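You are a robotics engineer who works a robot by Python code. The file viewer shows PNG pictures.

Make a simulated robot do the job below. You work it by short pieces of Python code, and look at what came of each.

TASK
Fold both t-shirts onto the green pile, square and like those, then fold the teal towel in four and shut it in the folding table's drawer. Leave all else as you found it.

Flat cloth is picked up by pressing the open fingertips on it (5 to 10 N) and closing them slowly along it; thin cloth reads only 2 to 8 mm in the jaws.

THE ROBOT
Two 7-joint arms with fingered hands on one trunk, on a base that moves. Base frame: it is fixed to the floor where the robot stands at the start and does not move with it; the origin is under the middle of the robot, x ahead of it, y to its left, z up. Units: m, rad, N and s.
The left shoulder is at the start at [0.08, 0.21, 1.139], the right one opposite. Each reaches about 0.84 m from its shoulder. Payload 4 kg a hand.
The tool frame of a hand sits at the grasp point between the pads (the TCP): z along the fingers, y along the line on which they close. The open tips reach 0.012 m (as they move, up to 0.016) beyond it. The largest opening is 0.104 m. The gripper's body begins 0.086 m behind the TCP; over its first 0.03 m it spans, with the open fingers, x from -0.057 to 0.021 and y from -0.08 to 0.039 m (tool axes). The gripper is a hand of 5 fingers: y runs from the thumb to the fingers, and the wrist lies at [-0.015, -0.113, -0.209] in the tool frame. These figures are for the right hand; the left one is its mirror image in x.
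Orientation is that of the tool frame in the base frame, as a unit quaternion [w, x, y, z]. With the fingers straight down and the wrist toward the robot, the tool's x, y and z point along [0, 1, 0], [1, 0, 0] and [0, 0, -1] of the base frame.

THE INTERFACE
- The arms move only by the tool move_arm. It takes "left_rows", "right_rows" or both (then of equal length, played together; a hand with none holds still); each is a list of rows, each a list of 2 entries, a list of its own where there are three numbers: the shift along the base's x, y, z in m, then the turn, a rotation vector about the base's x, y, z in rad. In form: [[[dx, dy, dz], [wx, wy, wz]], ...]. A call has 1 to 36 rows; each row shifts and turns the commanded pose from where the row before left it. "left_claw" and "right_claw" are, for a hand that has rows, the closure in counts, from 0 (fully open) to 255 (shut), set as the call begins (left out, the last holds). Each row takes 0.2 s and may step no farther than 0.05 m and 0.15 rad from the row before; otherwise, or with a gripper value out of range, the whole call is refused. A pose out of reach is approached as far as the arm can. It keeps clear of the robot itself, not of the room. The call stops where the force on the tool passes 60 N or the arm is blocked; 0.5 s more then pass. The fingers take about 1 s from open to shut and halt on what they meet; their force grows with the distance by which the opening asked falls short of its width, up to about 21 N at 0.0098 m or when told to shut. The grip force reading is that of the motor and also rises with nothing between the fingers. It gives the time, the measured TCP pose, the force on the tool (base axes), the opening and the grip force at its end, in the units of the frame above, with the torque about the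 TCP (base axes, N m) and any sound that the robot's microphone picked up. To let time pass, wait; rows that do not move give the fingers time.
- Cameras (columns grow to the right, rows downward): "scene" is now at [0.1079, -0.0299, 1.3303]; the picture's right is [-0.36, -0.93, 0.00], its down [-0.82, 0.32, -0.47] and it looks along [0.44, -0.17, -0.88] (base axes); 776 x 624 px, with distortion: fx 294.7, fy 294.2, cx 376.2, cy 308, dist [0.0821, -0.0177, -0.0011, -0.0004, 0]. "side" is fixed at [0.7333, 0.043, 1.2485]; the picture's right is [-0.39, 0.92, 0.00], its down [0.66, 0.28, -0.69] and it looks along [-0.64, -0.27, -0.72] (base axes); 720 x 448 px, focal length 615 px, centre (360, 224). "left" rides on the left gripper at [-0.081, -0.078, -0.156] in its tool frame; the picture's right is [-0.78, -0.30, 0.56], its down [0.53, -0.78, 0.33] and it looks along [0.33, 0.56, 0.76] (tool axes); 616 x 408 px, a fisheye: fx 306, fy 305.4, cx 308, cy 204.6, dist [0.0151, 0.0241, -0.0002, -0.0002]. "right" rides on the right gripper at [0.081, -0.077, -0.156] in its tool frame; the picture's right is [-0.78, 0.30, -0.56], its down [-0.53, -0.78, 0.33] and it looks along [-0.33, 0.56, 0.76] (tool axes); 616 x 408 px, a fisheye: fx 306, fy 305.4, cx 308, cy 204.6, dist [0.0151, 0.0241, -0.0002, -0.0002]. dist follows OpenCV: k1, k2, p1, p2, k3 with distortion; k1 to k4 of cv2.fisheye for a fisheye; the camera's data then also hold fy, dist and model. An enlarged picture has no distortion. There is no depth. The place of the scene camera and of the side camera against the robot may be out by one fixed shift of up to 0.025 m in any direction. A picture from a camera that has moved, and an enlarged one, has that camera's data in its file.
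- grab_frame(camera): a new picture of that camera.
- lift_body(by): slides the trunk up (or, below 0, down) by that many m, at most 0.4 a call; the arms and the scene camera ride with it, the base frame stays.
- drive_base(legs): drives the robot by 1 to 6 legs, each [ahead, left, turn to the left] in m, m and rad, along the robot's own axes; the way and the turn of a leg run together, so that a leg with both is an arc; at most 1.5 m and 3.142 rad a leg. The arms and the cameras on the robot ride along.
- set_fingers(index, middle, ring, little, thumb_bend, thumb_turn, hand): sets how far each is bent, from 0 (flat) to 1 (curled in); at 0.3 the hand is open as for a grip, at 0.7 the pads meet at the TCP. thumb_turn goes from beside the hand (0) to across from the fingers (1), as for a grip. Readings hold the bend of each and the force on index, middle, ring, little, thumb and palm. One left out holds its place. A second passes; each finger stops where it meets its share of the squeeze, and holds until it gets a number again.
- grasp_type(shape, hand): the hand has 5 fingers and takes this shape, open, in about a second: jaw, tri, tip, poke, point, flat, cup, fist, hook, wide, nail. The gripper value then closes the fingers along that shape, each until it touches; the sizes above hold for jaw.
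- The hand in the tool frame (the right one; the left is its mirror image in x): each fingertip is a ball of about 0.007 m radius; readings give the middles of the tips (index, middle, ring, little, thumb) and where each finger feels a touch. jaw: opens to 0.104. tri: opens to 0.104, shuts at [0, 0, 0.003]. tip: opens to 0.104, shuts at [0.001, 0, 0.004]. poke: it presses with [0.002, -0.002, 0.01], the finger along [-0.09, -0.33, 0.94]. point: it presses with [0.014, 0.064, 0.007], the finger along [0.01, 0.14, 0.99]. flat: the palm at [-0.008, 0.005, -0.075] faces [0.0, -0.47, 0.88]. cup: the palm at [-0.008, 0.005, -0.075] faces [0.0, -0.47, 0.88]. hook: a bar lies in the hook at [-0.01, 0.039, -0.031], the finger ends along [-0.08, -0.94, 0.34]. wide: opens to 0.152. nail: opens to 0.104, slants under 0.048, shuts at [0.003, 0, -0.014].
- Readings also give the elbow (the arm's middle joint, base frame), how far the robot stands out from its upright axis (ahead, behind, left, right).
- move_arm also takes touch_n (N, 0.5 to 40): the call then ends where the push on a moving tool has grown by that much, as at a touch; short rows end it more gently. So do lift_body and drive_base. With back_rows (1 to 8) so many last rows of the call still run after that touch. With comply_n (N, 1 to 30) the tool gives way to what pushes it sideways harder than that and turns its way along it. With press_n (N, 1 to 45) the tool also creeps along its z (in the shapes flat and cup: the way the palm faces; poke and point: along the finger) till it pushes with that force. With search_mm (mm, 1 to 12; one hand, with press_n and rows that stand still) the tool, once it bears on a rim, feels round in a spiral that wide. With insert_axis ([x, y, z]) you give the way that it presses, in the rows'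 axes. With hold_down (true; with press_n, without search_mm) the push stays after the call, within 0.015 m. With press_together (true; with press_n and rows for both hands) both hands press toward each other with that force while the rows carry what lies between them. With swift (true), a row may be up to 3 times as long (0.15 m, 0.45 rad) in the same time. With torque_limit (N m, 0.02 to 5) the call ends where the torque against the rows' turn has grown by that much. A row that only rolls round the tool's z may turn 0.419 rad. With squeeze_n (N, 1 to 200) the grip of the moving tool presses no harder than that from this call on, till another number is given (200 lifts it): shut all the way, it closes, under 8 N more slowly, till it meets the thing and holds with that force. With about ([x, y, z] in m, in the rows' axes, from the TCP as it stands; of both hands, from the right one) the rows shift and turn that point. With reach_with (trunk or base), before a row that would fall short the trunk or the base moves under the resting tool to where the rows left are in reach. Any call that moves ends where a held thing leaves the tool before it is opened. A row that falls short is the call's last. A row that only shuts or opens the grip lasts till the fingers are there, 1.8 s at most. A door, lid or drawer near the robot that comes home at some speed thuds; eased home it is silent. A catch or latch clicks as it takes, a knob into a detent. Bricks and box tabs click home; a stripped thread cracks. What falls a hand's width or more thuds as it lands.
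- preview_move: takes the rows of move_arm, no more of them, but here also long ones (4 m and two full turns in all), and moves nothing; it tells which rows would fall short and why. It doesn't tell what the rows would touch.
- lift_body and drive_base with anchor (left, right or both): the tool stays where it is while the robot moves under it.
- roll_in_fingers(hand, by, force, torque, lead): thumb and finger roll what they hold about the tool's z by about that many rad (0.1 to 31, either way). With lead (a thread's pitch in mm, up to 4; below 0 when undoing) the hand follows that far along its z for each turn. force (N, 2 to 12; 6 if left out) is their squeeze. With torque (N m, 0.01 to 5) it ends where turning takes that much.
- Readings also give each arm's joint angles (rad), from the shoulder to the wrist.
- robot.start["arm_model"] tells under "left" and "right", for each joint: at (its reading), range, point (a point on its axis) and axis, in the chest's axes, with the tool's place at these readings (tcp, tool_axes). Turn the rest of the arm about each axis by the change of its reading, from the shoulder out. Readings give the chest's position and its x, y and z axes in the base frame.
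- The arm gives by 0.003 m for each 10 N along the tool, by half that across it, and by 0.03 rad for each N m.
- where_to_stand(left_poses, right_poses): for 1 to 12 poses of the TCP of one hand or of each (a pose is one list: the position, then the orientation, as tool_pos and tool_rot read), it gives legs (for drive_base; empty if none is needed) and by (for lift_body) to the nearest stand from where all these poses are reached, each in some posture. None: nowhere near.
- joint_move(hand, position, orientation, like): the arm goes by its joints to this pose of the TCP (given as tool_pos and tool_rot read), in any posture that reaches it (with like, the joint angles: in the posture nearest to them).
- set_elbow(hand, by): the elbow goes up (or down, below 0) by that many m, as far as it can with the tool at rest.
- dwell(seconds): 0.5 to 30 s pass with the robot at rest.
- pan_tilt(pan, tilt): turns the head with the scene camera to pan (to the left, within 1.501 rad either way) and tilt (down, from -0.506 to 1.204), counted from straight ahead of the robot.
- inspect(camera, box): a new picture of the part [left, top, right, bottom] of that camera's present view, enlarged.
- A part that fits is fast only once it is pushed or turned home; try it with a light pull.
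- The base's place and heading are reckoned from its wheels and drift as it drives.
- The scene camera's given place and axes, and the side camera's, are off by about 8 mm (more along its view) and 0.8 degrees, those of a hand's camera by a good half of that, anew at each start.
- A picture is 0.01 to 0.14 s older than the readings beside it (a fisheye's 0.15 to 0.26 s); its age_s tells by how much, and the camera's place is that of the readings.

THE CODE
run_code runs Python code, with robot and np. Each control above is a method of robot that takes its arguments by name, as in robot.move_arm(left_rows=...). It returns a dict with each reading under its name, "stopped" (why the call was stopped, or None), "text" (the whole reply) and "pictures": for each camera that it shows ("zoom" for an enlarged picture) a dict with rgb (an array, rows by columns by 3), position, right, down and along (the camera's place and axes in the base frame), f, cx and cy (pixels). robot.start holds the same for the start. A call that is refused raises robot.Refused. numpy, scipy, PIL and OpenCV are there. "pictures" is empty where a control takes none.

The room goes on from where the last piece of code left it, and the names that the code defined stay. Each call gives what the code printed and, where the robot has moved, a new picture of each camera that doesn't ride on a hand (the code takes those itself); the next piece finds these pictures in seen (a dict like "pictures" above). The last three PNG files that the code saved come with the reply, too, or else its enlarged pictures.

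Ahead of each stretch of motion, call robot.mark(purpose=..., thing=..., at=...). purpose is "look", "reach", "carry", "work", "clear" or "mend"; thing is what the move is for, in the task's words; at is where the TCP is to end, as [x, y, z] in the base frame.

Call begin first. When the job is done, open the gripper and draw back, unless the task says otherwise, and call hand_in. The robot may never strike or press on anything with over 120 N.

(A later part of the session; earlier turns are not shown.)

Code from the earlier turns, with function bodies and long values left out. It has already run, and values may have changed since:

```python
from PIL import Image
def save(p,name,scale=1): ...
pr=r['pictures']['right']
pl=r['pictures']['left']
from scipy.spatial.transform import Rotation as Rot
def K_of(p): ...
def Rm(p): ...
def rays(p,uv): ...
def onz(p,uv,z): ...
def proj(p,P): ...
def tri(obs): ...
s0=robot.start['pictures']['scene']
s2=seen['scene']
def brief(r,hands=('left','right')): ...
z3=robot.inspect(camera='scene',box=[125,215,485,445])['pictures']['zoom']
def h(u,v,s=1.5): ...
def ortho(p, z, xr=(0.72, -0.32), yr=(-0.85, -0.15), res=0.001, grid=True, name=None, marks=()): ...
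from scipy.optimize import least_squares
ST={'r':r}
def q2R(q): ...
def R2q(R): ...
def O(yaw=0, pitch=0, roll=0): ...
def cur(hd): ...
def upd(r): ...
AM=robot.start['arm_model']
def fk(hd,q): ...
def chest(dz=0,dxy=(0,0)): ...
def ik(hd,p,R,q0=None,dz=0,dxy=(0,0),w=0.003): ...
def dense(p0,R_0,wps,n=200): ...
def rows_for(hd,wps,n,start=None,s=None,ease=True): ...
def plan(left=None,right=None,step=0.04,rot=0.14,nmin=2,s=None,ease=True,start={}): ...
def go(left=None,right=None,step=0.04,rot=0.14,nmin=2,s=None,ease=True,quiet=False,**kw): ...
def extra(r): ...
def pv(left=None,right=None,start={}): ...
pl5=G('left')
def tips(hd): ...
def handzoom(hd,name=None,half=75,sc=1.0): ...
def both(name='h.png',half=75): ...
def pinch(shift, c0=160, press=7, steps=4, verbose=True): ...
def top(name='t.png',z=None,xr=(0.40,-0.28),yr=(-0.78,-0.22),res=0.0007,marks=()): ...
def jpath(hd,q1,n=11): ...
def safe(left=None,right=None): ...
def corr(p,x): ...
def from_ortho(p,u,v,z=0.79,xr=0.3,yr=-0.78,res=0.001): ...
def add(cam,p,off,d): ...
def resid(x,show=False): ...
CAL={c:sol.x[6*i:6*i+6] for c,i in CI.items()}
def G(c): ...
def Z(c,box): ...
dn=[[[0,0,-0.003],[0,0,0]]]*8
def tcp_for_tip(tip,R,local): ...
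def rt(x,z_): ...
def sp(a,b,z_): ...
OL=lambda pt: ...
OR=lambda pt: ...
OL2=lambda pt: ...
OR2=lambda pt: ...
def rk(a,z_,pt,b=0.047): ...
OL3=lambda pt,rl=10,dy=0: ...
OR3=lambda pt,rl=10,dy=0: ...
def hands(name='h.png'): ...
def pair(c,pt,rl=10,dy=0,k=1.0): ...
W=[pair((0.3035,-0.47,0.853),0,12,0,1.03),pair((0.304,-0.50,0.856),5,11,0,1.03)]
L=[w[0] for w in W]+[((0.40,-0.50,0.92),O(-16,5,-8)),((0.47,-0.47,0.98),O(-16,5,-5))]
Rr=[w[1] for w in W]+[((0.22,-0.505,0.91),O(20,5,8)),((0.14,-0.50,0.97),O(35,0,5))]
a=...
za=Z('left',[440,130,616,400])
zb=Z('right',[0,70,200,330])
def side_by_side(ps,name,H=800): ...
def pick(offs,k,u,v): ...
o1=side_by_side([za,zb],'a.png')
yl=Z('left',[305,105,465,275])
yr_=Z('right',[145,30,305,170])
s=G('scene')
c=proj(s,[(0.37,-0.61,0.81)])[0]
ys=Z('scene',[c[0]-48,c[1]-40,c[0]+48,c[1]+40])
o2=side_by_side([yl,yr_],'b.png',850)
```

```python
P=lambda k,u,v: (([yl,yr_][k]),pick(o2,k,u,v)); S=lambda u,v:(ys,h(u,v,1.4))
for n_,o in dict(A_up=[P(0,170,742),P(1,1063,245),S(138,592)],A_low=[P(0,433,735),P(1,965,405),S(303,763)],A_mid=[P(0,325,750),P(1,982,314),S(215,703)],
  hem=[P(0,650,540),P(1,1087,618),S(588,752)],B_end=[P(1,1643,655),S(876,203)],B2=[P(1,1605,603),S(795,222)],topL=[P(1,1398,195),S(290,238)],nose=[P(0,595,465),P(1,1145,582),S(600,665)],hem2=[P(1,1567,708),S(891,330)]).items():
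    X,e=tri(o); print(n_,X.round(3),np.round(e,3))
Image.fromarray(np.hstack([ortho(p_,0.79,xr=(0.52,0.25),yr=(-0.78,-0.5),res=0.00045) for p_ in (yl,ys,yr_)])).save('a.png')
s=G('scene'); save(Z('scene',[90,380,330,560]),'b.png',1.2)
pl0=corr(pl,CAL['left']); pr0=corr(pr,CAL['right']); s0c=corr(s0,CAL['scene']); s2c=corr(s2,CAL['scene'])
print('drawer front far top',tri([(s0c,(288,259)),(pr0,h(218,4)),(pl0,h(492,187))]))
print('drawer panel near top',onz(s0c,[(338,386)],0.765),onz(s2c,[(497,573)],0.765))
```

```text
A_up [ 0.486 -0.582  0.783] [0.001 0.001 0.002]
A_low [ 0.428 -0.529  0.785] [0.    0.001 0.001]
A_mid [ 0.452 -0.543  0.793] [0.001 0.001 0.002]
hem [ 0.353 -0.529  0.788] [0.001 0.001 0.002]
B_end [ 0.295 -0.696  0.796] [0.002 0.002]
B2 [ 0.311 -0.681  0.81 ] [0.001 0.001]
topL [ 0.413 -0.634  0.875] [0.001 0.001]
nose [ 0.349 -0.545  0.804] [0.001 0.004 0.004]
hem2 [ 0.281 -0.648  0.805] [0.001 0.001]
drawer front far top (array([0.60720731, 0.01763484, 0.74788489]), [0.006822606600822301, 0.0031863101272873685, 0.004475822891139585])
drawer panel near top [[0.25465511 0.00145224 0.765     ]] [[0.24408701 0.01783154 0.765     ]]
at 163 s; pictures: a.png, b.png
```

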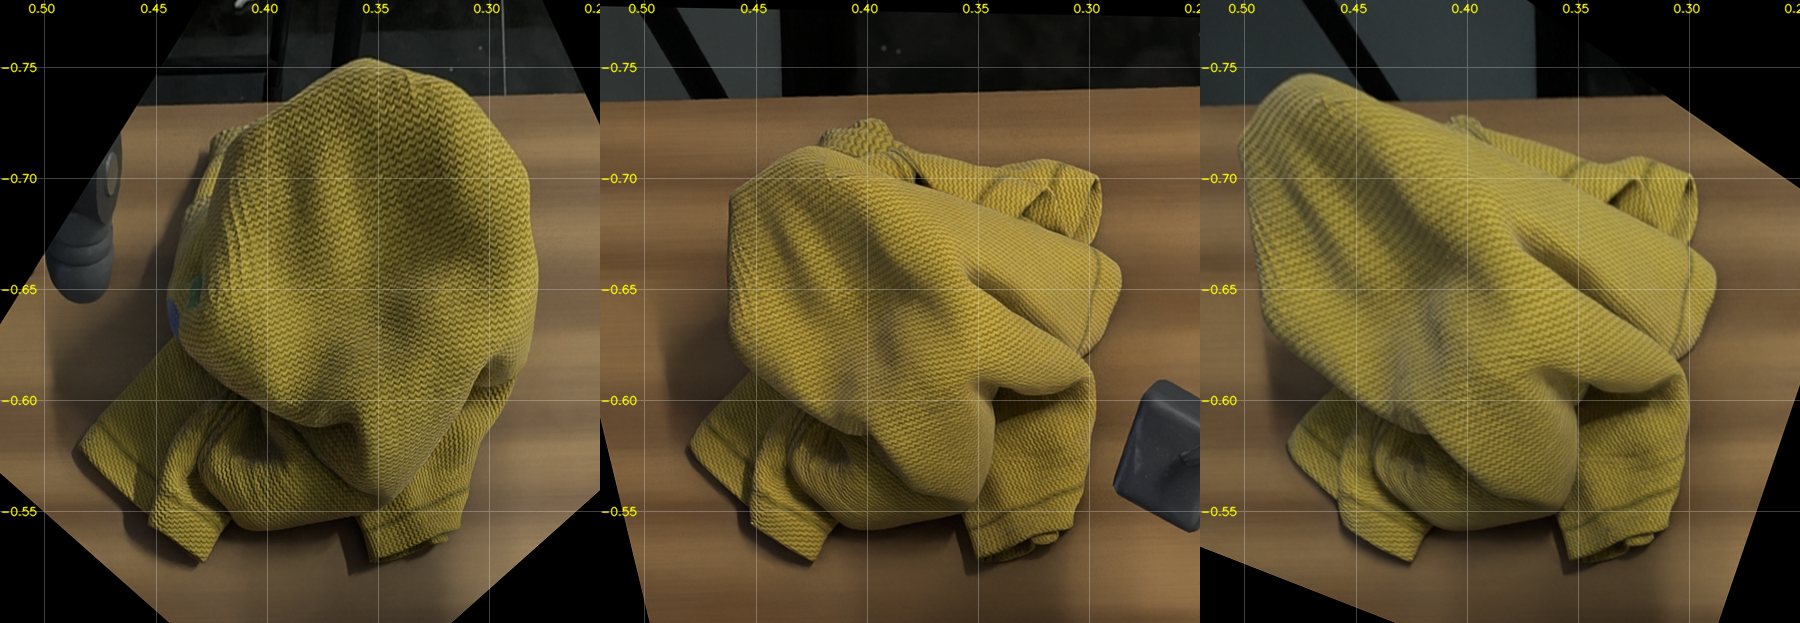

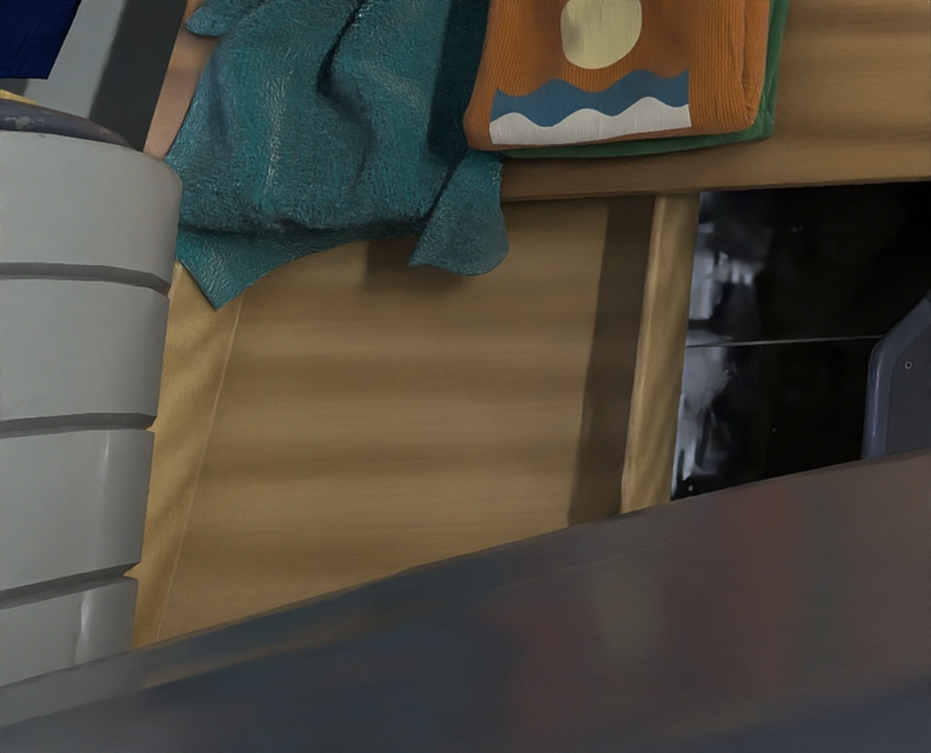

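```python
def chest(dz=0,dxy=(0,0),dth=0):
    r=ST['r']; A=Rot.from_euler('z',dth,degrees=True).as_matrix()@np.array(r['chest axes']).T
    return np.array(r['chest position'])+[dxy[0],dxy[1],dz], A
def ik(hd,p,R,q0=None,dz=0,dxy=(0,0),dth=0,w=0.003):
    c,A=chest(dz,dxy,dth); pl_=A.T@(np.array(p)-c); Rl=A.T@R.as_matrix(); rg=np.array(AM[hd]['range'])
    if q0 is None: q0=np.array(ST['r'][hd+'_joint angles'])
    q0=np.clip(q0,rg[:,0]+0.04,rg[:,1]-0.04)
    def f(q):
        a,B,_=fk(hd,q); return np.r_[a-pl_,0.2*Rot.from_matrix(B@Rl.T).as_rotvec(),w*(q-q0)]
    s=least_squares(f,q0,bounds=(rg[:,0]+0.03,rg[:,1]-0.03)); _,_,pts=fk(hd,s.x)
    return s.x,float(np.linalg.norm(s.fun[:6])),(A@pts[3]+c),(A@pts[5]+c)
qn={'left':np.array([0.2,0.5,0,1.2,0.3,-1.2,-0.3]),'right':np.array([-0.3,0.6,0,1.0,0.3,-1.0,0.0])}
for dth,dz,dxy in ((25,-0.13,(0,0)),(30,-0.1,(0.05,0)),(20,-0.08,(0.1,0)),(0,-0.1,(0.15,0))):
    print(dth,dz,dxy)
    for hd,p,R in [('left',(0.468,-0.59,0.794),O(-38,8)),('right',(0.312,-0.703,0.796),O(15,0,0)),('right',(0.312,-0.703,0.796),O(30,5,5))]:
        q_,e,el,wr=ik(hd,p,R,qn[hd],dz,dxy,dth); print('  ',hd,q_.round(2),round(e,4),el.round(2),wr.round(2))
print(robot.where_to_stand(left_poses=[[0.468,-0.59,0.794]+R2q(O(-38,8))],right_poses=[[0.312,-0.703,0.796]+R2q(O(15))])['text'][:400])
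# column from an earlier hand picture
print(onz(a,[h(10,10)],0.3))
save(G('left'),'l.png',1.5)
```

```text
25 -0.13 (0, 0)
   left [ 0.24  1.09  0.26  0.06  0.62 -1.08 -1.73] 0.0108 [ 0.38 -0.26  1.09] [ 0.56 -0.48  0.99]
   right [-0.42  1.12 -0.4   0.06 -0.17 -0.65  0.95] 0.0182 [ 0.03 -0.4   1.1 ] [ 0.25 -0.58  1.01]
   right [-0.35  1.09 -0.24  0.07 -0.01 -0.44  0.47] 0.0005 [ 0.01 -0.41  1.09] [ 0.22 -0.61  0.99]
30 -0.1 (0.05, 0)
   left [ 0.06  1.04  0.28  0.06  0.64 -0.97 -1.72] 0.0131 [ 0.4  -0.25  1.11] [ 0.55 -0.47  0.99]
   right [-0.24  0.91 -0.23  0.35 -0.3  -0.75  0.84] 0.0002 [ 0.05 -0.4   1.08] [ 0.27 -0.6   1.01]
   right [-0.19  0.76 -0.03  0.56 -0.07 -0.58  0.27] 0.0001 [ 0.03 -0.38  1.05] [ 0.22 -0.61  0.99]
20 -0.08 (0.1, 0)
   left [ 0.17  0.76  0.13  0.46  0.75 -1.08 -1.58] 0.0002 [ 0.41 -0.24  1.07] [ 0.57 -0.49  0.99]
   right [-0.37  1.01 -0.36  0.1  -0.18 -0.57  0.84] 0.0005 [ 0.08 -0.4   1.12] [ 0.27 -0.6   1.01]
   right [-0.29  0.84 -0.08  0.36  0.05 -0.46  0.15] 0.0001 [ 0.05 -0.38  1.08] [ 0.22 -0.61  0.99]
0 -0.1 (0.15, 0)
   left [ 0.5   0.4   0.12  1.07  0.73 -1.27 -1.4 ] 0.0001 [ 0.4  -0.24  1.  ] [ 0.57 -0.49  0.99]
   right [-0.63  1.07 -0.35  0.06 -0.11 -0.49  0.69] 0.0256 [ 0.08 -0.35  1.12] [ 0.25 -0.57  1.01]
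   right [-0.56  1.04 -0.08  0.06  0.23 -0.34 -0.07] 0.0161 [ 0.07 -0.35  1.11] [ 0.21 -0.59  0.99]
legs: [[0.0, 0.15, 0.0], [0.0, 0.0, 0.524]]
by: -0.4
[[-0.29981565  2.43767724  0.3       ]]
at 163 s; pictures: scene, side, l.png
```

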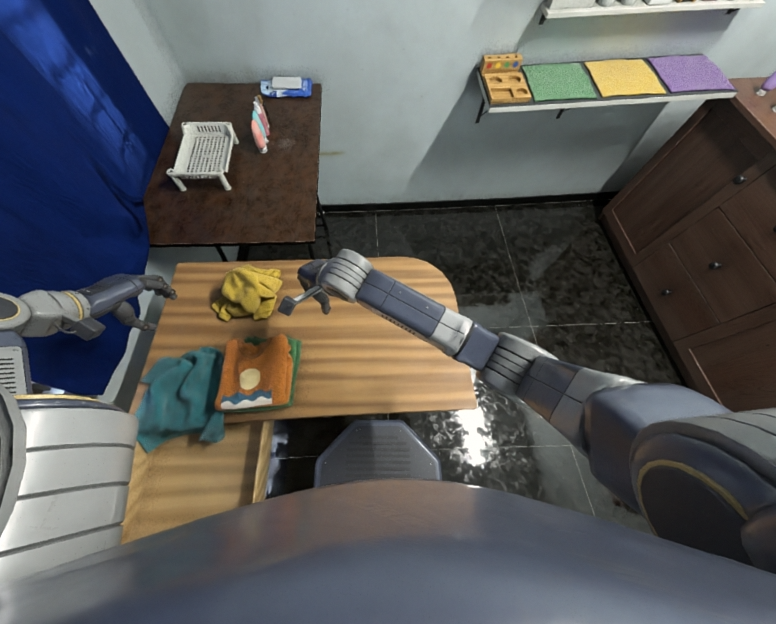

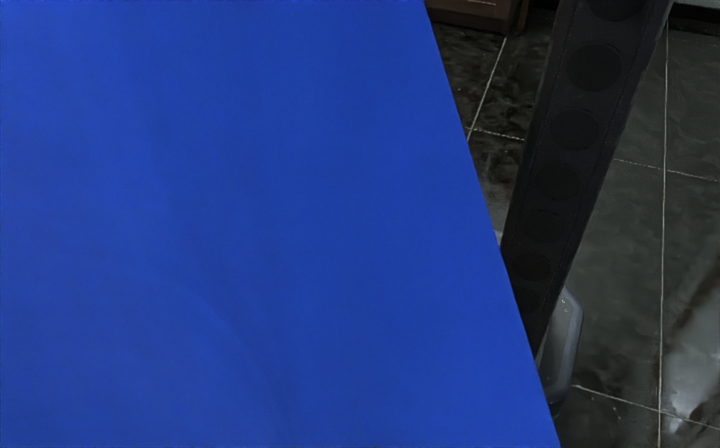

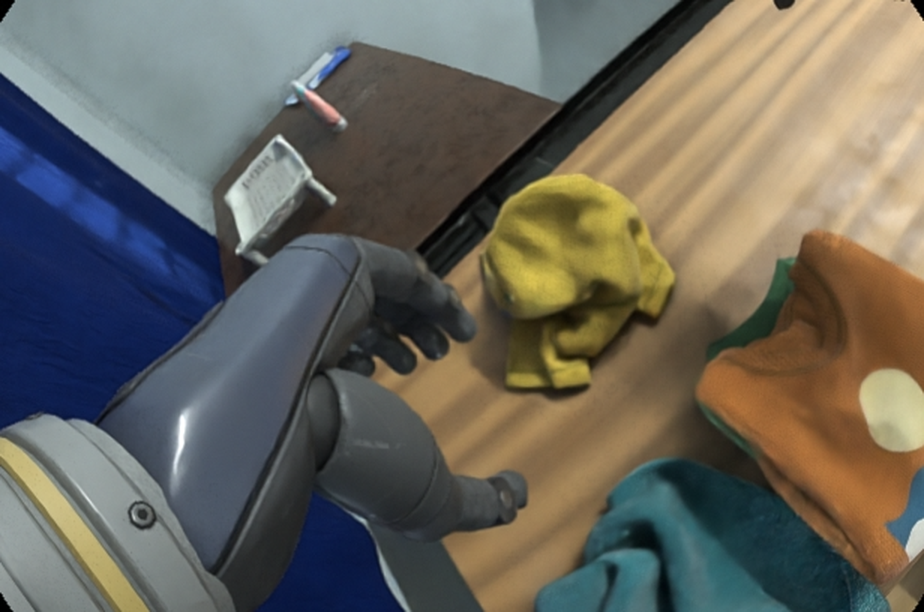

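```python
p5=corr(pl5,CAL['left'])
for zz in (0.2,0.26):
    print(zz,'pedestal',onz(p5,[h(849,368),h(910,467)],zz).round(3).tolist(),'base',onz(p5,[h(686,457),h(717,343),h(812,281),h(727,578),h(900,296)],zz).round(3).tolist())
z3c=corr(z3,CAL['scene']); print('base front',[onz(z3c,[h(735,773),h(890,771),h(607,895),h(1010,890)],zz).round(3).tolist() for zz in (0.2,0.26)])
print('feet',onz(z3c,[h(647,720),h(880,705),h(647,685),h(880,675)],0.03).round(3))
print('foot s0',onz(s0c,[(433,398),(437,403),(475,385)],0.03).round(3))
sd=seen['side']; print('column side cam',onz(sd,[(527,370),(572,378)],0.26).round(3), [onz(sd,[(570,150),(645,165)],zz).round(3).tolist() for zz in (0.6,0.7)])
```

```text
0.2 pedestal [[-0.094, 0.013, 0.2], [0.097, 0.016, 0.2]] base [[-0.11, -0.306, 0.2], [-0.259, -0.162, 0.2], [-0.257, 0.048, 0.2], [0.11, -0.328, 0.2], [-0.143, 0.166, 0.2]]
0.26 pedestal [[-0.09, -0.005, 0.26], [0.088, -0.001, 0.26]] base [[-0.104, -0.3, 0.26], [-0.243, -0.166, 0.26], [-0.241, 0.029, 0.26], [0.099, -0.321, 0.26], [-0.135, 0.137, 0.26]]
base front [[[0.091, -0.252, 0.2], [-0.114, -0.25, 0.2], [0.251, -0.112, 0.2], [-0.256, -0.106, 0.2]], [[0.088, -0.246, 0.26], [-0.109, -0.244, 0.26], [0.24, -0.111, 0.26], [-0.245, -0.106, 0.26]]]
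feet [[ 0.236 -0.349  0.03 ]
 [-0.119 -0.363  0.03 ]
 [ 0.238 -0.401  0.03 ]
 [-0.122 -0.408  0.03 ]]
foot s0 [[ 0.253 -0.34   0.03 ]
 [ 0.228 -0.347  0.03 ]
 [ 0.238 -0.536  0.03 ]]
column side cam [[0.075 0.095 0.26 ]
 [0.06  0.173 0.26 ]] [[[-0.136, 0.054, 0.6], [-0.145, 0.172, 0.6]], [[-0.002, 0.053, 0.7], [-0.009, 0.152, 0.7]]]
at 163 s; pictures: none, as the robot has not moved
```

```python
L=[((0.34,-0.42,0.975),O(-25,5,-3)),((0.19,-0.44,0.98),O(-40,5,0)),((0.15,-0.56,1.01),O(-55,8,0)),((0.15,-0.65,1.04),O(-60,10,0))]
Rr=[((0.03,-0.53,0.985),O(28,2,5)),((-0.06,-0.58,1.0),O(20,4,5)),((-0.09,-0.64,1.02),O(12,6,5)),((-0.09,-0.69,1.04),O(6,8,5))]
pv(L,Rr)
L_=[((0.30,-0.40,0.96),O(-25,5,-3)),((0.17,-0.40,0.96),O(-40,5,0)),((0.15,-0.54,1.0),O(-55,8,0)),((0.15,-0.65,1.04),O(-60,10,0))]
pv(L_,Rr)
q0=None
for p_,R_ in L:
    q0,e,el,wr=ik('left',p_,R_,q0=q0); print(q0.round(2),round(e,4),el.round(2),wr.round(2),np.linalg.norm(wr-np.array([0.21,-0.145,1.08])).round(3))
```

```text
every row is in reach
left fingertips at the last pose, as now bent (base frame): [[0.114, -0.663, 1.043], [0.123, -0.678, 1.043], [0.131, -0.691, 1.047], [0.139, -0.704, 1.06], [0.181, -0.631, 1.031]]
right fingertips at the last pose, as now bent (base frame): [[-0.08, -0.725, 1.042], [-0.097, -0.727, 1.04], [-0.114, -0.729, 1.043], [-0.129, -0.731, 1.054], [-0.094, -0.652, 1.032]]
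every row is in reach
left fingertips at the last pose, as now bent (base frame): [[0.114, -0.663, 1.043], [0.123, -0.677, 1.044], [0.131, -0.691, 1.048], [0.139, -0.704, 1.06], [0.181, -0.631, 1.031]]
right fingertips at the last pose, as now bent (base frame): [[-0.08, -0.726, 1.042], [-0.097, -0.728, 1.04], [-0.114, -0.729, 1.043], [-0.129, -0.731, 1.054], [-0.094, -0.652, 1.032]]
[-0.93 -0.68  1.3   1.82  1.19 -1.09 -0.81] 0.0001 [ 0.35 -0.02  1.15] [ 0.42 -0.31  1.17] 0.283
[-1.06 -0.52  1.06  1.98  0.85 -1.07 -0.62] 0.0001 [ 0.34 -0.06  1.12] [ 0.29 -0.35  1.18] 0.239
[-0.4   0.4   0.8   1.59  0.47 -1.64 -1.24] 0.0001 [ 0.15 -0.24  1.1 ] [ 0.27 -0.49  1.2 ] 0.372
[-0.19  0.74  0.69  1.19  0.37 -1.65 -1.36] 0.0001 [ 0.16 -0.33  1.15] [ 0.29 -0.59  1.23] 0.474
at 163 s; pictures: scene, side
```

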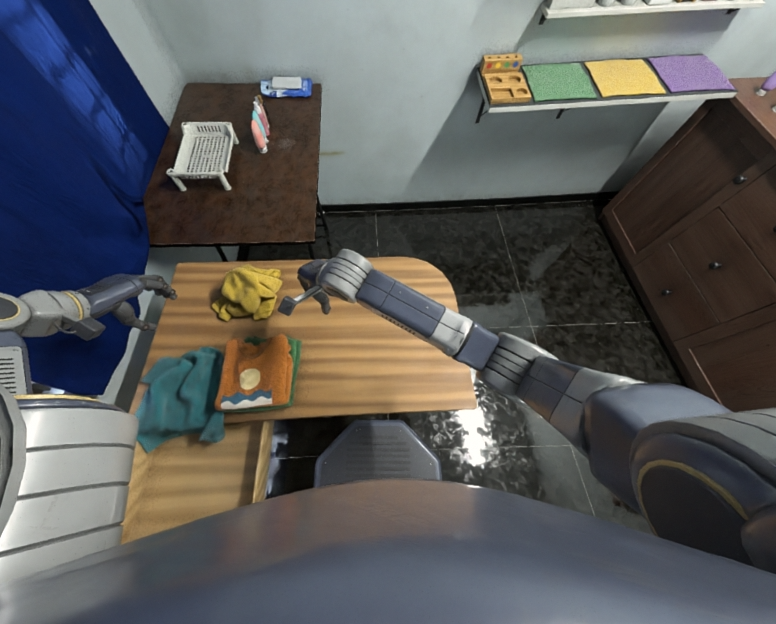

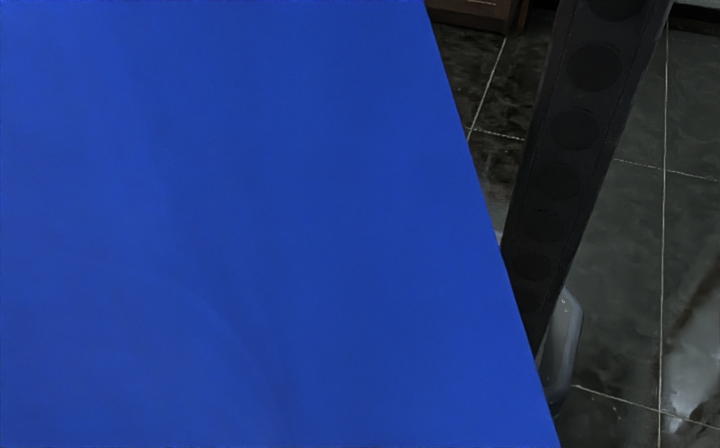

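```python
robot.mark(purpose='reach',thing='yellow t-shirt',at=[0.47,-0.57,0.92])
r=go(L,Rr,s=[0,.3,.58,.8,1],left_claw=170,right_claw=165,step=0.045)
if not r['stopped'] and r['left_joint angles'][1]>0:
    r=upd(robot.drive_base(legs=[[0.006,0.101,0.40]])); brief(r); extra(r)
    if not r['stopped']:
        r=upd(robot.lift_body(by=-0.115)); brief(r); extra(r)
    a,b=hands(); q=top(xr=(0.62,0.1),yr=(-0.8,-0.22),res=0.0006)
```

```text
rows 18
t=167.8 stopped=None base=[-0.0011, -0.0606, -1.593] chest=[-0.002, -0.0641, 1.3774]
 left: pos=[0.1474, -0.6502, 1.0418] rot=[0.074, 0.863, -0.498, -0.041] F=[-0.6, -0.4, 0.1] w=0.0324 gf=0.0 ff=[0.0, 0.0, 0.0, 0.0, 0.1, 0.0] elbow=[0.1225, -0.3392, 1.1647] q=[-0.312, 0.819, 0.942, 1.216, 0.185, -1.691, -1.466]
 right: pos=[-0.0906, -0.6892, 1.0404] rot=[0.068, 0.995, 0.057, 0.048] F=[0.1, 0.3, -0.9] w=0.0364 gf=0.1 ff=[0.0, 0.0, 0.0, 0.1, 0.1, 0.0] elbow=[-0.2726, -0.2985, 1.1317] q=[0.248, 0.66, -0.724, 1.344, 0.229, -1.075, 0.401]
   > left joints allow a turn about the tool's z of: [1.396, -3.84]
   > right joints allow a turn about the tool's z of: [1.92, -1.745]
t=169.9 stopped=None base=[0.0966, -0.0501, -1.187] chest=[0.1008, -0.0521, 1.3777]
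 left: pos=[0.4719, -0.5316, 1.0417] rot=[0.083, 0.946, -0.313, -0.026] F=[-0.3, -0.2, 0.4] w=0.0324 gf=0.1 ff=[0.0, 0.1, 0.0, 0.1, 0.1, 0.1] elbow=[0.3231, -0.2539, 1.1656] q=[-0.311, 0.817, 0.942, 1.215, 0.185, -1.689, -1.468]
 right: pos=[0.2678, -0.6617, 1.0398] rot=[0.057, 0.963, 0.258, 0.059] F=[0.9, 0.5, -0.3] w=0.0364 gf=0.2 ff=[0.0, 0.0, 0.0, 0.0, 0.0, 0.0] elbow=[-0.0571, -0.3753, 1.1319] q=[0.248, 0.66, -0.724, 1.344, 0.23, -1.075, 0.4]
t=171.9 stopped=None base=[0.0966, -0.0501, -1.187] chest=[0.1006, -0.0523, 1.262]
 left: pos=[0.4701, -0.5322, 0.9271] rot=[0.083, 0.946, -0.313, -0.025] F=[0.2, -0.5, -0.3] w=0.0324 gf=0.1 ff=[0.0, 0.1, 0.0, 0.1, 0.1, 0.0] elbow=[0.324, -0.2571, 1.0495] q=[-0.311, 0.819, 0.942, 1.216, 0.185, -1.691, -1.466]
 right: pos=[0.2684, -0.66, 0.9264] rot=[0.058, 0.962, 0.258, 0.06] F=[0.3, 0.2, -0.1] w=0.0364 gf=0.0 ff=[0.0, 0.0, 0.0, 0.0, 0.0, 0.0] elbow=[-0.057, -0.3735, 1.0185] q=[0.246, 0.661, -0.723, 1.344, 0.23, -1.077, 0.4]
at 172 s; pictures: scene, side, h.png, t.png
```

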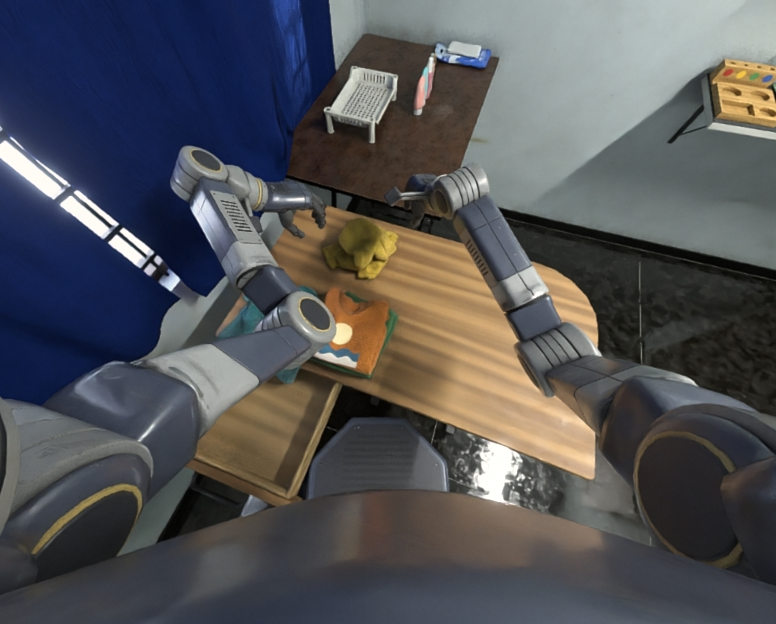

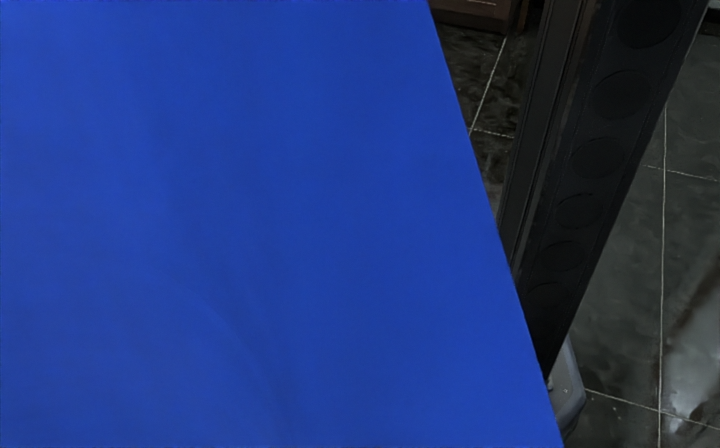

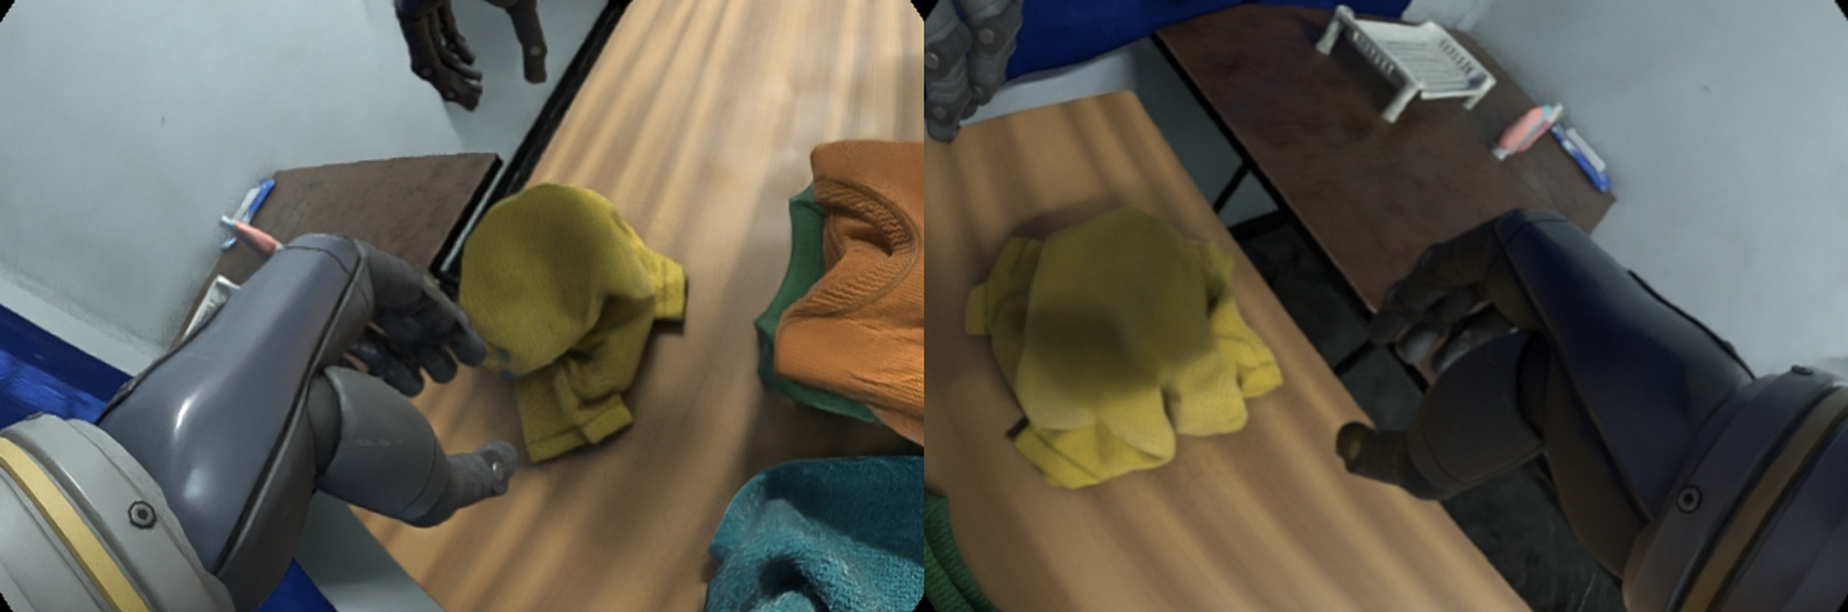

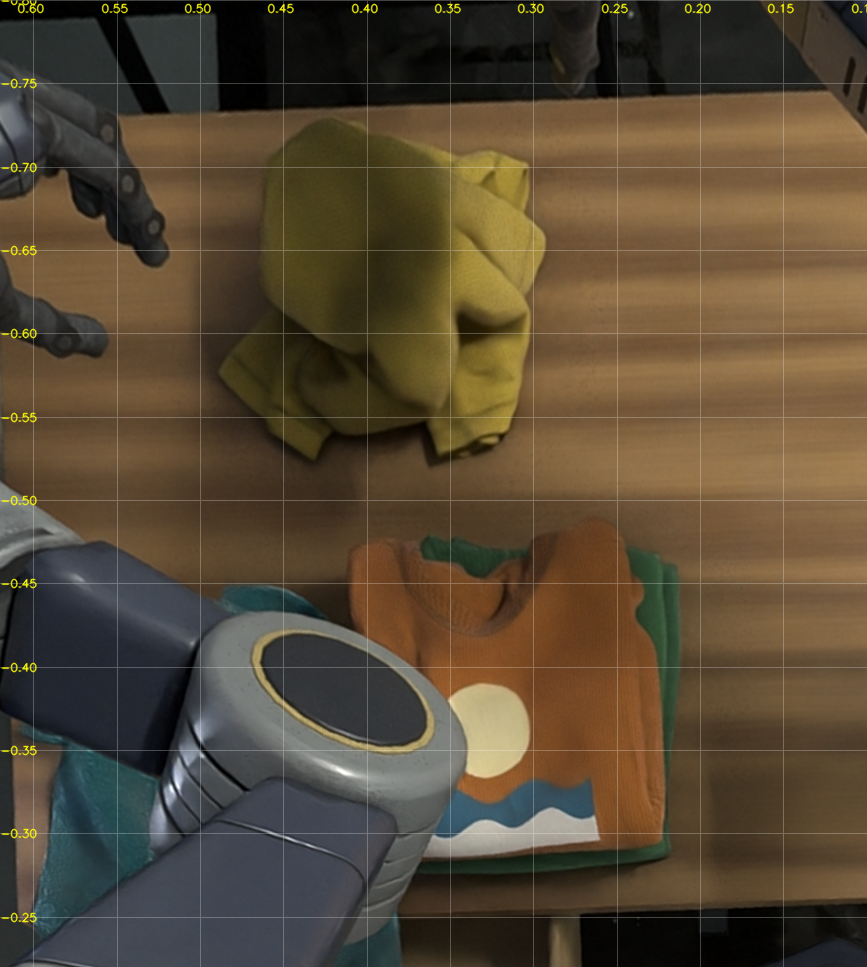

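```python
c=proj(b,[(0.32,-0.69,0.795)])[0]; zb=Z('right',[c[0]-50,c[1]-55,c[0]+50,c[1]+45]); c=proj(a,[(0.46,-0.59,0.785)])[0]; za=Z('left',[c[0]-55,c[1]-55,c[0]+55,c[1]+55])
o=side_by_side([za,zb],'a.png')
Image.fromarray(np.hstack([ortho(za,0.785,xr=(0.52,0.40),yr=(-0.65,-0.52),res=0.0002),ortho(zb,0.795,xr=(0.39,0.27),yr=(-0.76,-0.63),res=0.0002)])).save('b.png')
```

```text
at 172 s; pictures: a.png, b.png
```

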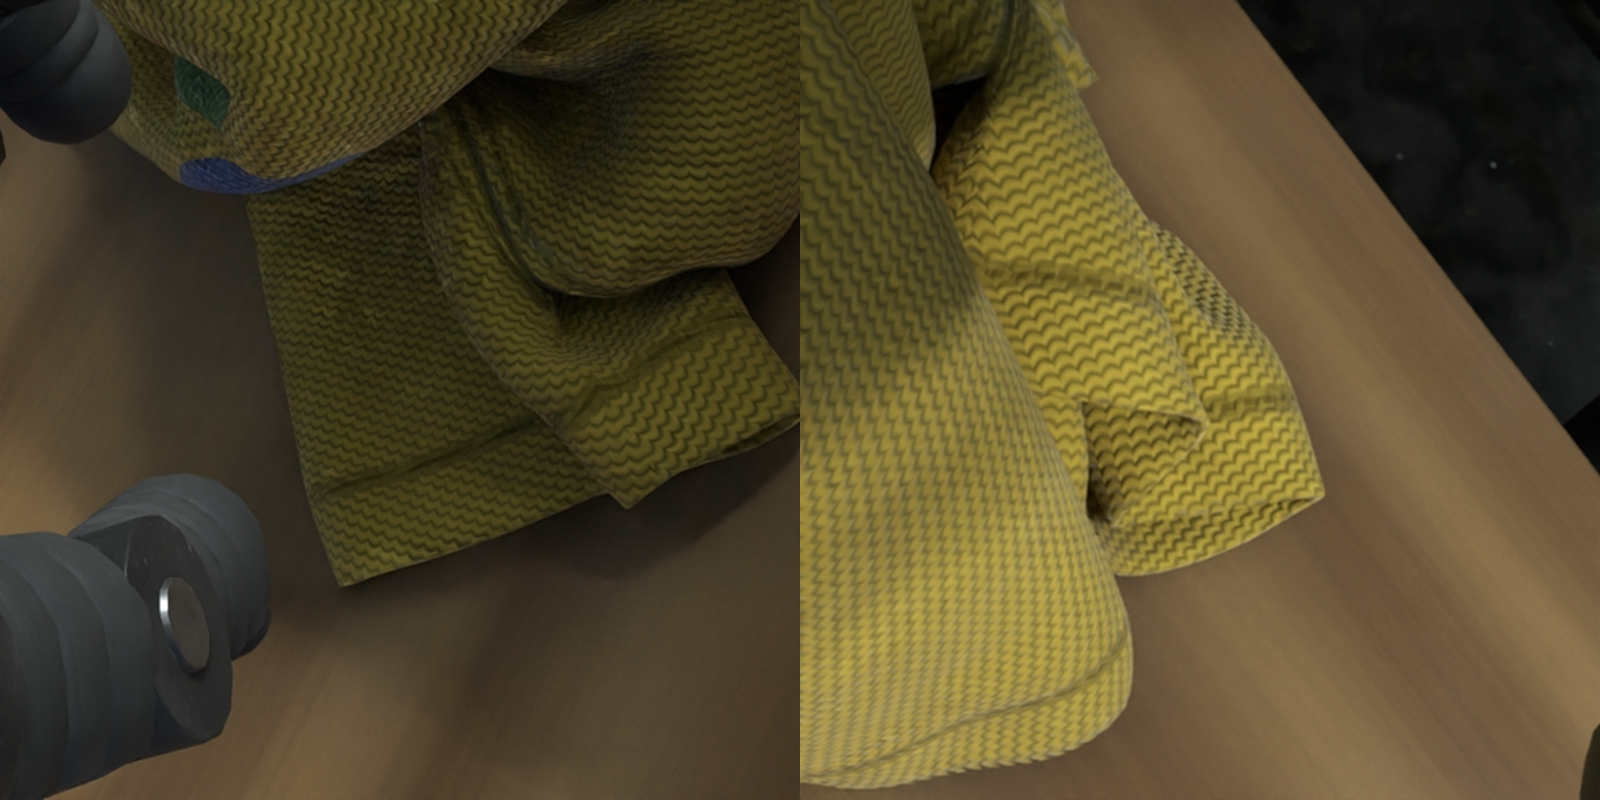

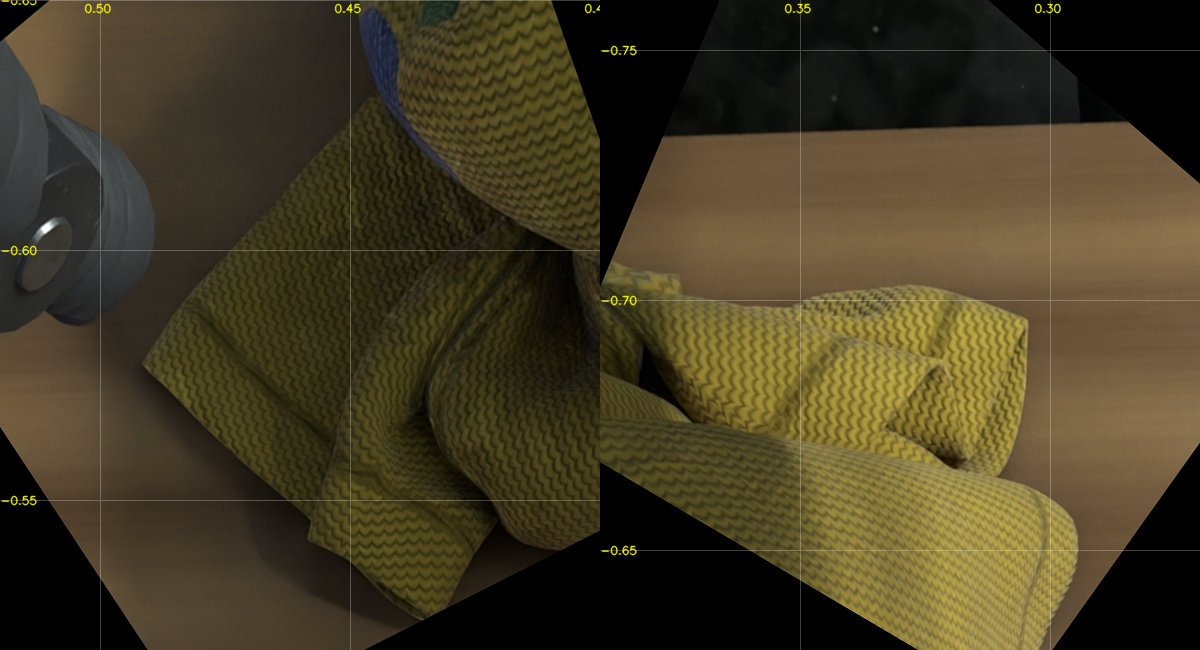

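```python
robot.mark(purpose='reach',thing='yellow t-shirt',at=[0.468,-0.584,0.794])
L=[((0.482,-0.562,0.85),O(-39,8)),((0.472,-0.579,0.816),O(-40,4)),((0.468,-0.584,0.805),O(-40,2))]
Rr=[((0.308,-0.70,0.87),O(22,3,5)),((0.323,-0.701,0.83),O(17,0,4)),((0.325,-0.699,0.808),O(16,0,3))]
if safe(L,Rr):
    r=go(L,Rr,s=[0,.55,.85,1],step=0.028,right_claw=180)
    r=upd(robot.move_arm(left_rows=dn,right_rows=dn,touch_n=2.5)); brief(r)
    hl,hr=both(half=90); print(tips('left').round(3),tips('right').round(3))
```

```text
rows 7
t=173.8 stopped=None base=[0.0966, -0.0501, -1.187] chest=[0.1012, -0.0547, 1.2634]
 left: pos=[0.4693, -0.5829, 0.8031] rot=[0.015, 0.939, -0.343, -0.006] F=[-0.6, -0.2, -0.4] w=0.0324 gf=0.0 ff=[0.0, 0.0, 0.0, 0.1, 0.0, 0.0] elbow=[0.3677, -0.2688, 1.0677] q=[-0.126, 0.913, 0.81, 0.541, 0.07, -1.241, -1.559]
 right: pos=[0.324, -0.6995, 0.8062] rot=[-0.006, 0.99, 0.14, 0.028] F=[-0.3, 0.1, -0.5] w=0.0328 gf=0.0 ff=[0.0, 0.0, 0.0, 0.0, 0.0, 0.0] elbow=[0.0402, -0.4064, 1.0688] q=[-0.143, 0.915, -0.654, 0.513, 0.113, -0.798, 0.778]
   > left joints allow a turn about the tool's z of: [0.175, -2.443]
   > right joints allow a turn about the tool's z of: [0.349, -0.873]
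t=175.4 stopped=stopped in row 5 (left hand): the force on the tool changed by as much as was asked; the commanded pose now lies on the row's line, as far along as the tool got base=[0.0966, -0.0501, -1.187] chest=[0.1011, -0.0546, 1.2634]
 left: pos=[0.4679, -0.582, 0.7944] rot=[0.014, 0.94, -0.342, -0.006] F=[0.4, 0.6, 0.5] w=0.0324 gf=0.1 ff=[0.0, 0.1, 0.0, 0.0, 0.0, 0.0] elbow=[0.3706, -0.2704, 1.0694] q=[-0.108, 0.915, 0.808, 0.49, 0.073, -1.204, -1.576]
 right: pos=[0.3255, -0.6999, 0.7944] rot=[-0.006, 0.99, 0.14, 0.028] F=[0.1, -0.1, 1.1] w=0.0305 gf=0.2 ff=[0.0, 0.0, 0.1, 0.1, 0.0, 0.0] elbow=[0.0426, -0.4065, 1.0662] q=[-0.166, 0.922, -0.651, 0.452, 0.112, -0.75, 0.789]
[[ 0.447 -0.597  0.791]
 [ 0.461 -0.608  0.791]
 [ 0.472 -0.619  0.795]
 [ 0.484 -0.63   0.808]
 [ 0.484 -0.563  0.791]] [[ 0.337 -0.719  0.791]
 [ 0.322 -0.724  0.79 ]
 [ 0.305 -0.73   0.793]
 [ 0.292 -0.736  0.804]
 [ 0.319 -0.678  0.791]]
at 175 s; pictures: scene, side, h.png
```

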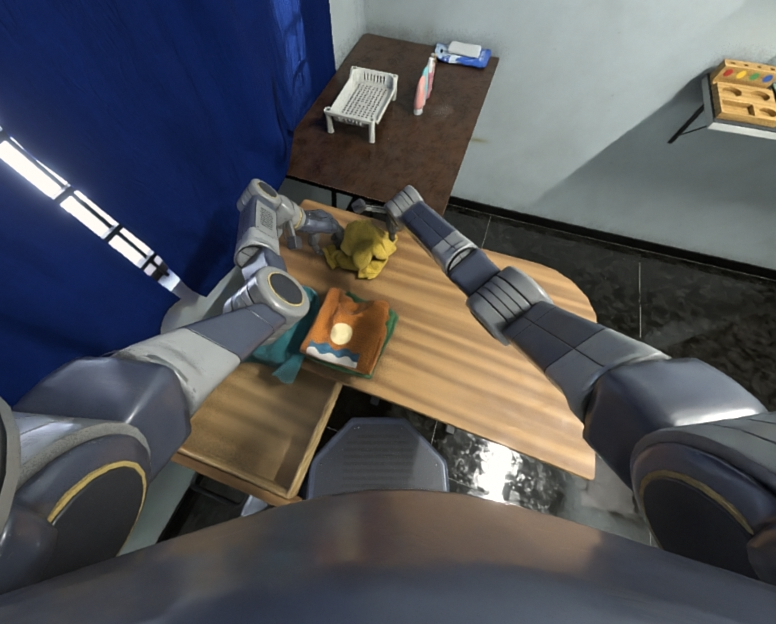

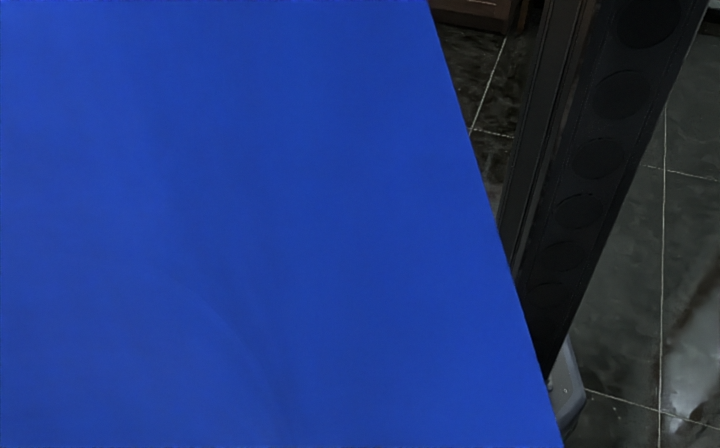

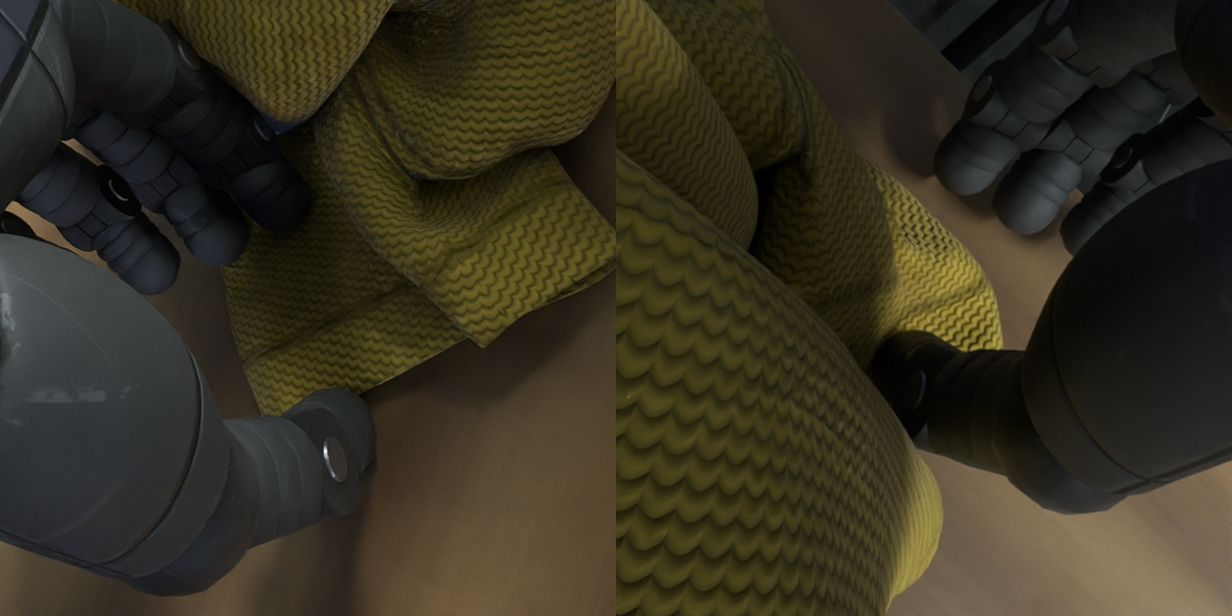

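```python
robot.mark(purpose='work',thing='yellow t-shirt',at=[0.475,-0.574,0.793])
r=pinch({'left':(0.007,0.008),'right':(0,0.002)},c0=180,steps=3)
hl,hr=both(half=90)
```

```text
t=176.7 stopped=None base=[0.0966, -0.0501, -1.187] chest=[0.1002, -0.0514, 1.2624]
 left: pos=[0.4686, -0.5832, 0.793] rot=[0.013, 0.94, -0.342, -0.004] F=[-1.1, 1.4, 8.2] w=0.0357 gf=0.0 ff=[0.1, 0.0, 0.1, 0.0, 7.6, 0.0] elbow=[0.3766, -0.2712, 1.071] q=[-0.094, 0.927, 0.801, 0.459, 0.066, -1.189, -1.573]
 right: pos=[0.325, -0.7001, 0.7924] rot=[-0.006, 0.99, 0.14, 0.028] F=[-0.9, 0.6, 5.5] w=0.0339 gf=0.0 ff=[0.0, 0.0, 0.1, 0.1, 0.0, 0.0] elbow=[0.0469, -0.4033, 1.0739] q=[-0.182, 0.937, -0.646, 0.405, 0.119, -0.724, 0.785]
   > left joints allow a turn about the tool's z of: [0.175, -2.443]
   > right joints allow a turn about the tool's z of: [0.349, -0.524]
205 177.8 None [('left', [0.4718, -0.5802, 0.7896], [-0.8, -0.6, 3.4], 0.0221, 10.3, [0.0, 0.0, 0.0, 0.0, 0.0, 0.0]), ('right', [0.3255, -0.7002, 0.7929], [0.2, 1.9, 6.0], 0.0211, 6.8, [0.0, 0.0, 0.1, 0.0, 0.1, 0.0])]
230 179.0 None [('left', [0.4722, -0.5784, 0.7925], [-1.6, -0.5, 7.7], 0.0115, 6.1, [0.0, 0.0, 0.0, 0.0, 0.0, 0.0]), ('right', [0.3255, -0.6986, 0.7917], [-0.1, -1.1, 4.4], 0.0114, 9.1, [0.0, 2.8, 0.0, 0.0, 0.0, 0.0])]
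255 179.9 None [('left', [0.475, -0.5761, 0.7913], [-0.9, 0.1, 8.7], 0.0062, 20.3, [0.0, 0.0, 0.0, 0.0, 0.0, 0.0]), ('right', [0.3254, -0.6988, 0.7921], [-2.3, -1.7, 7.1], 0.0069, 20.8, [2.6, 1.6, 0.0, 0.0, 0.1, 0.0])]
at 180 s; pictures: scene, side, h.png
```

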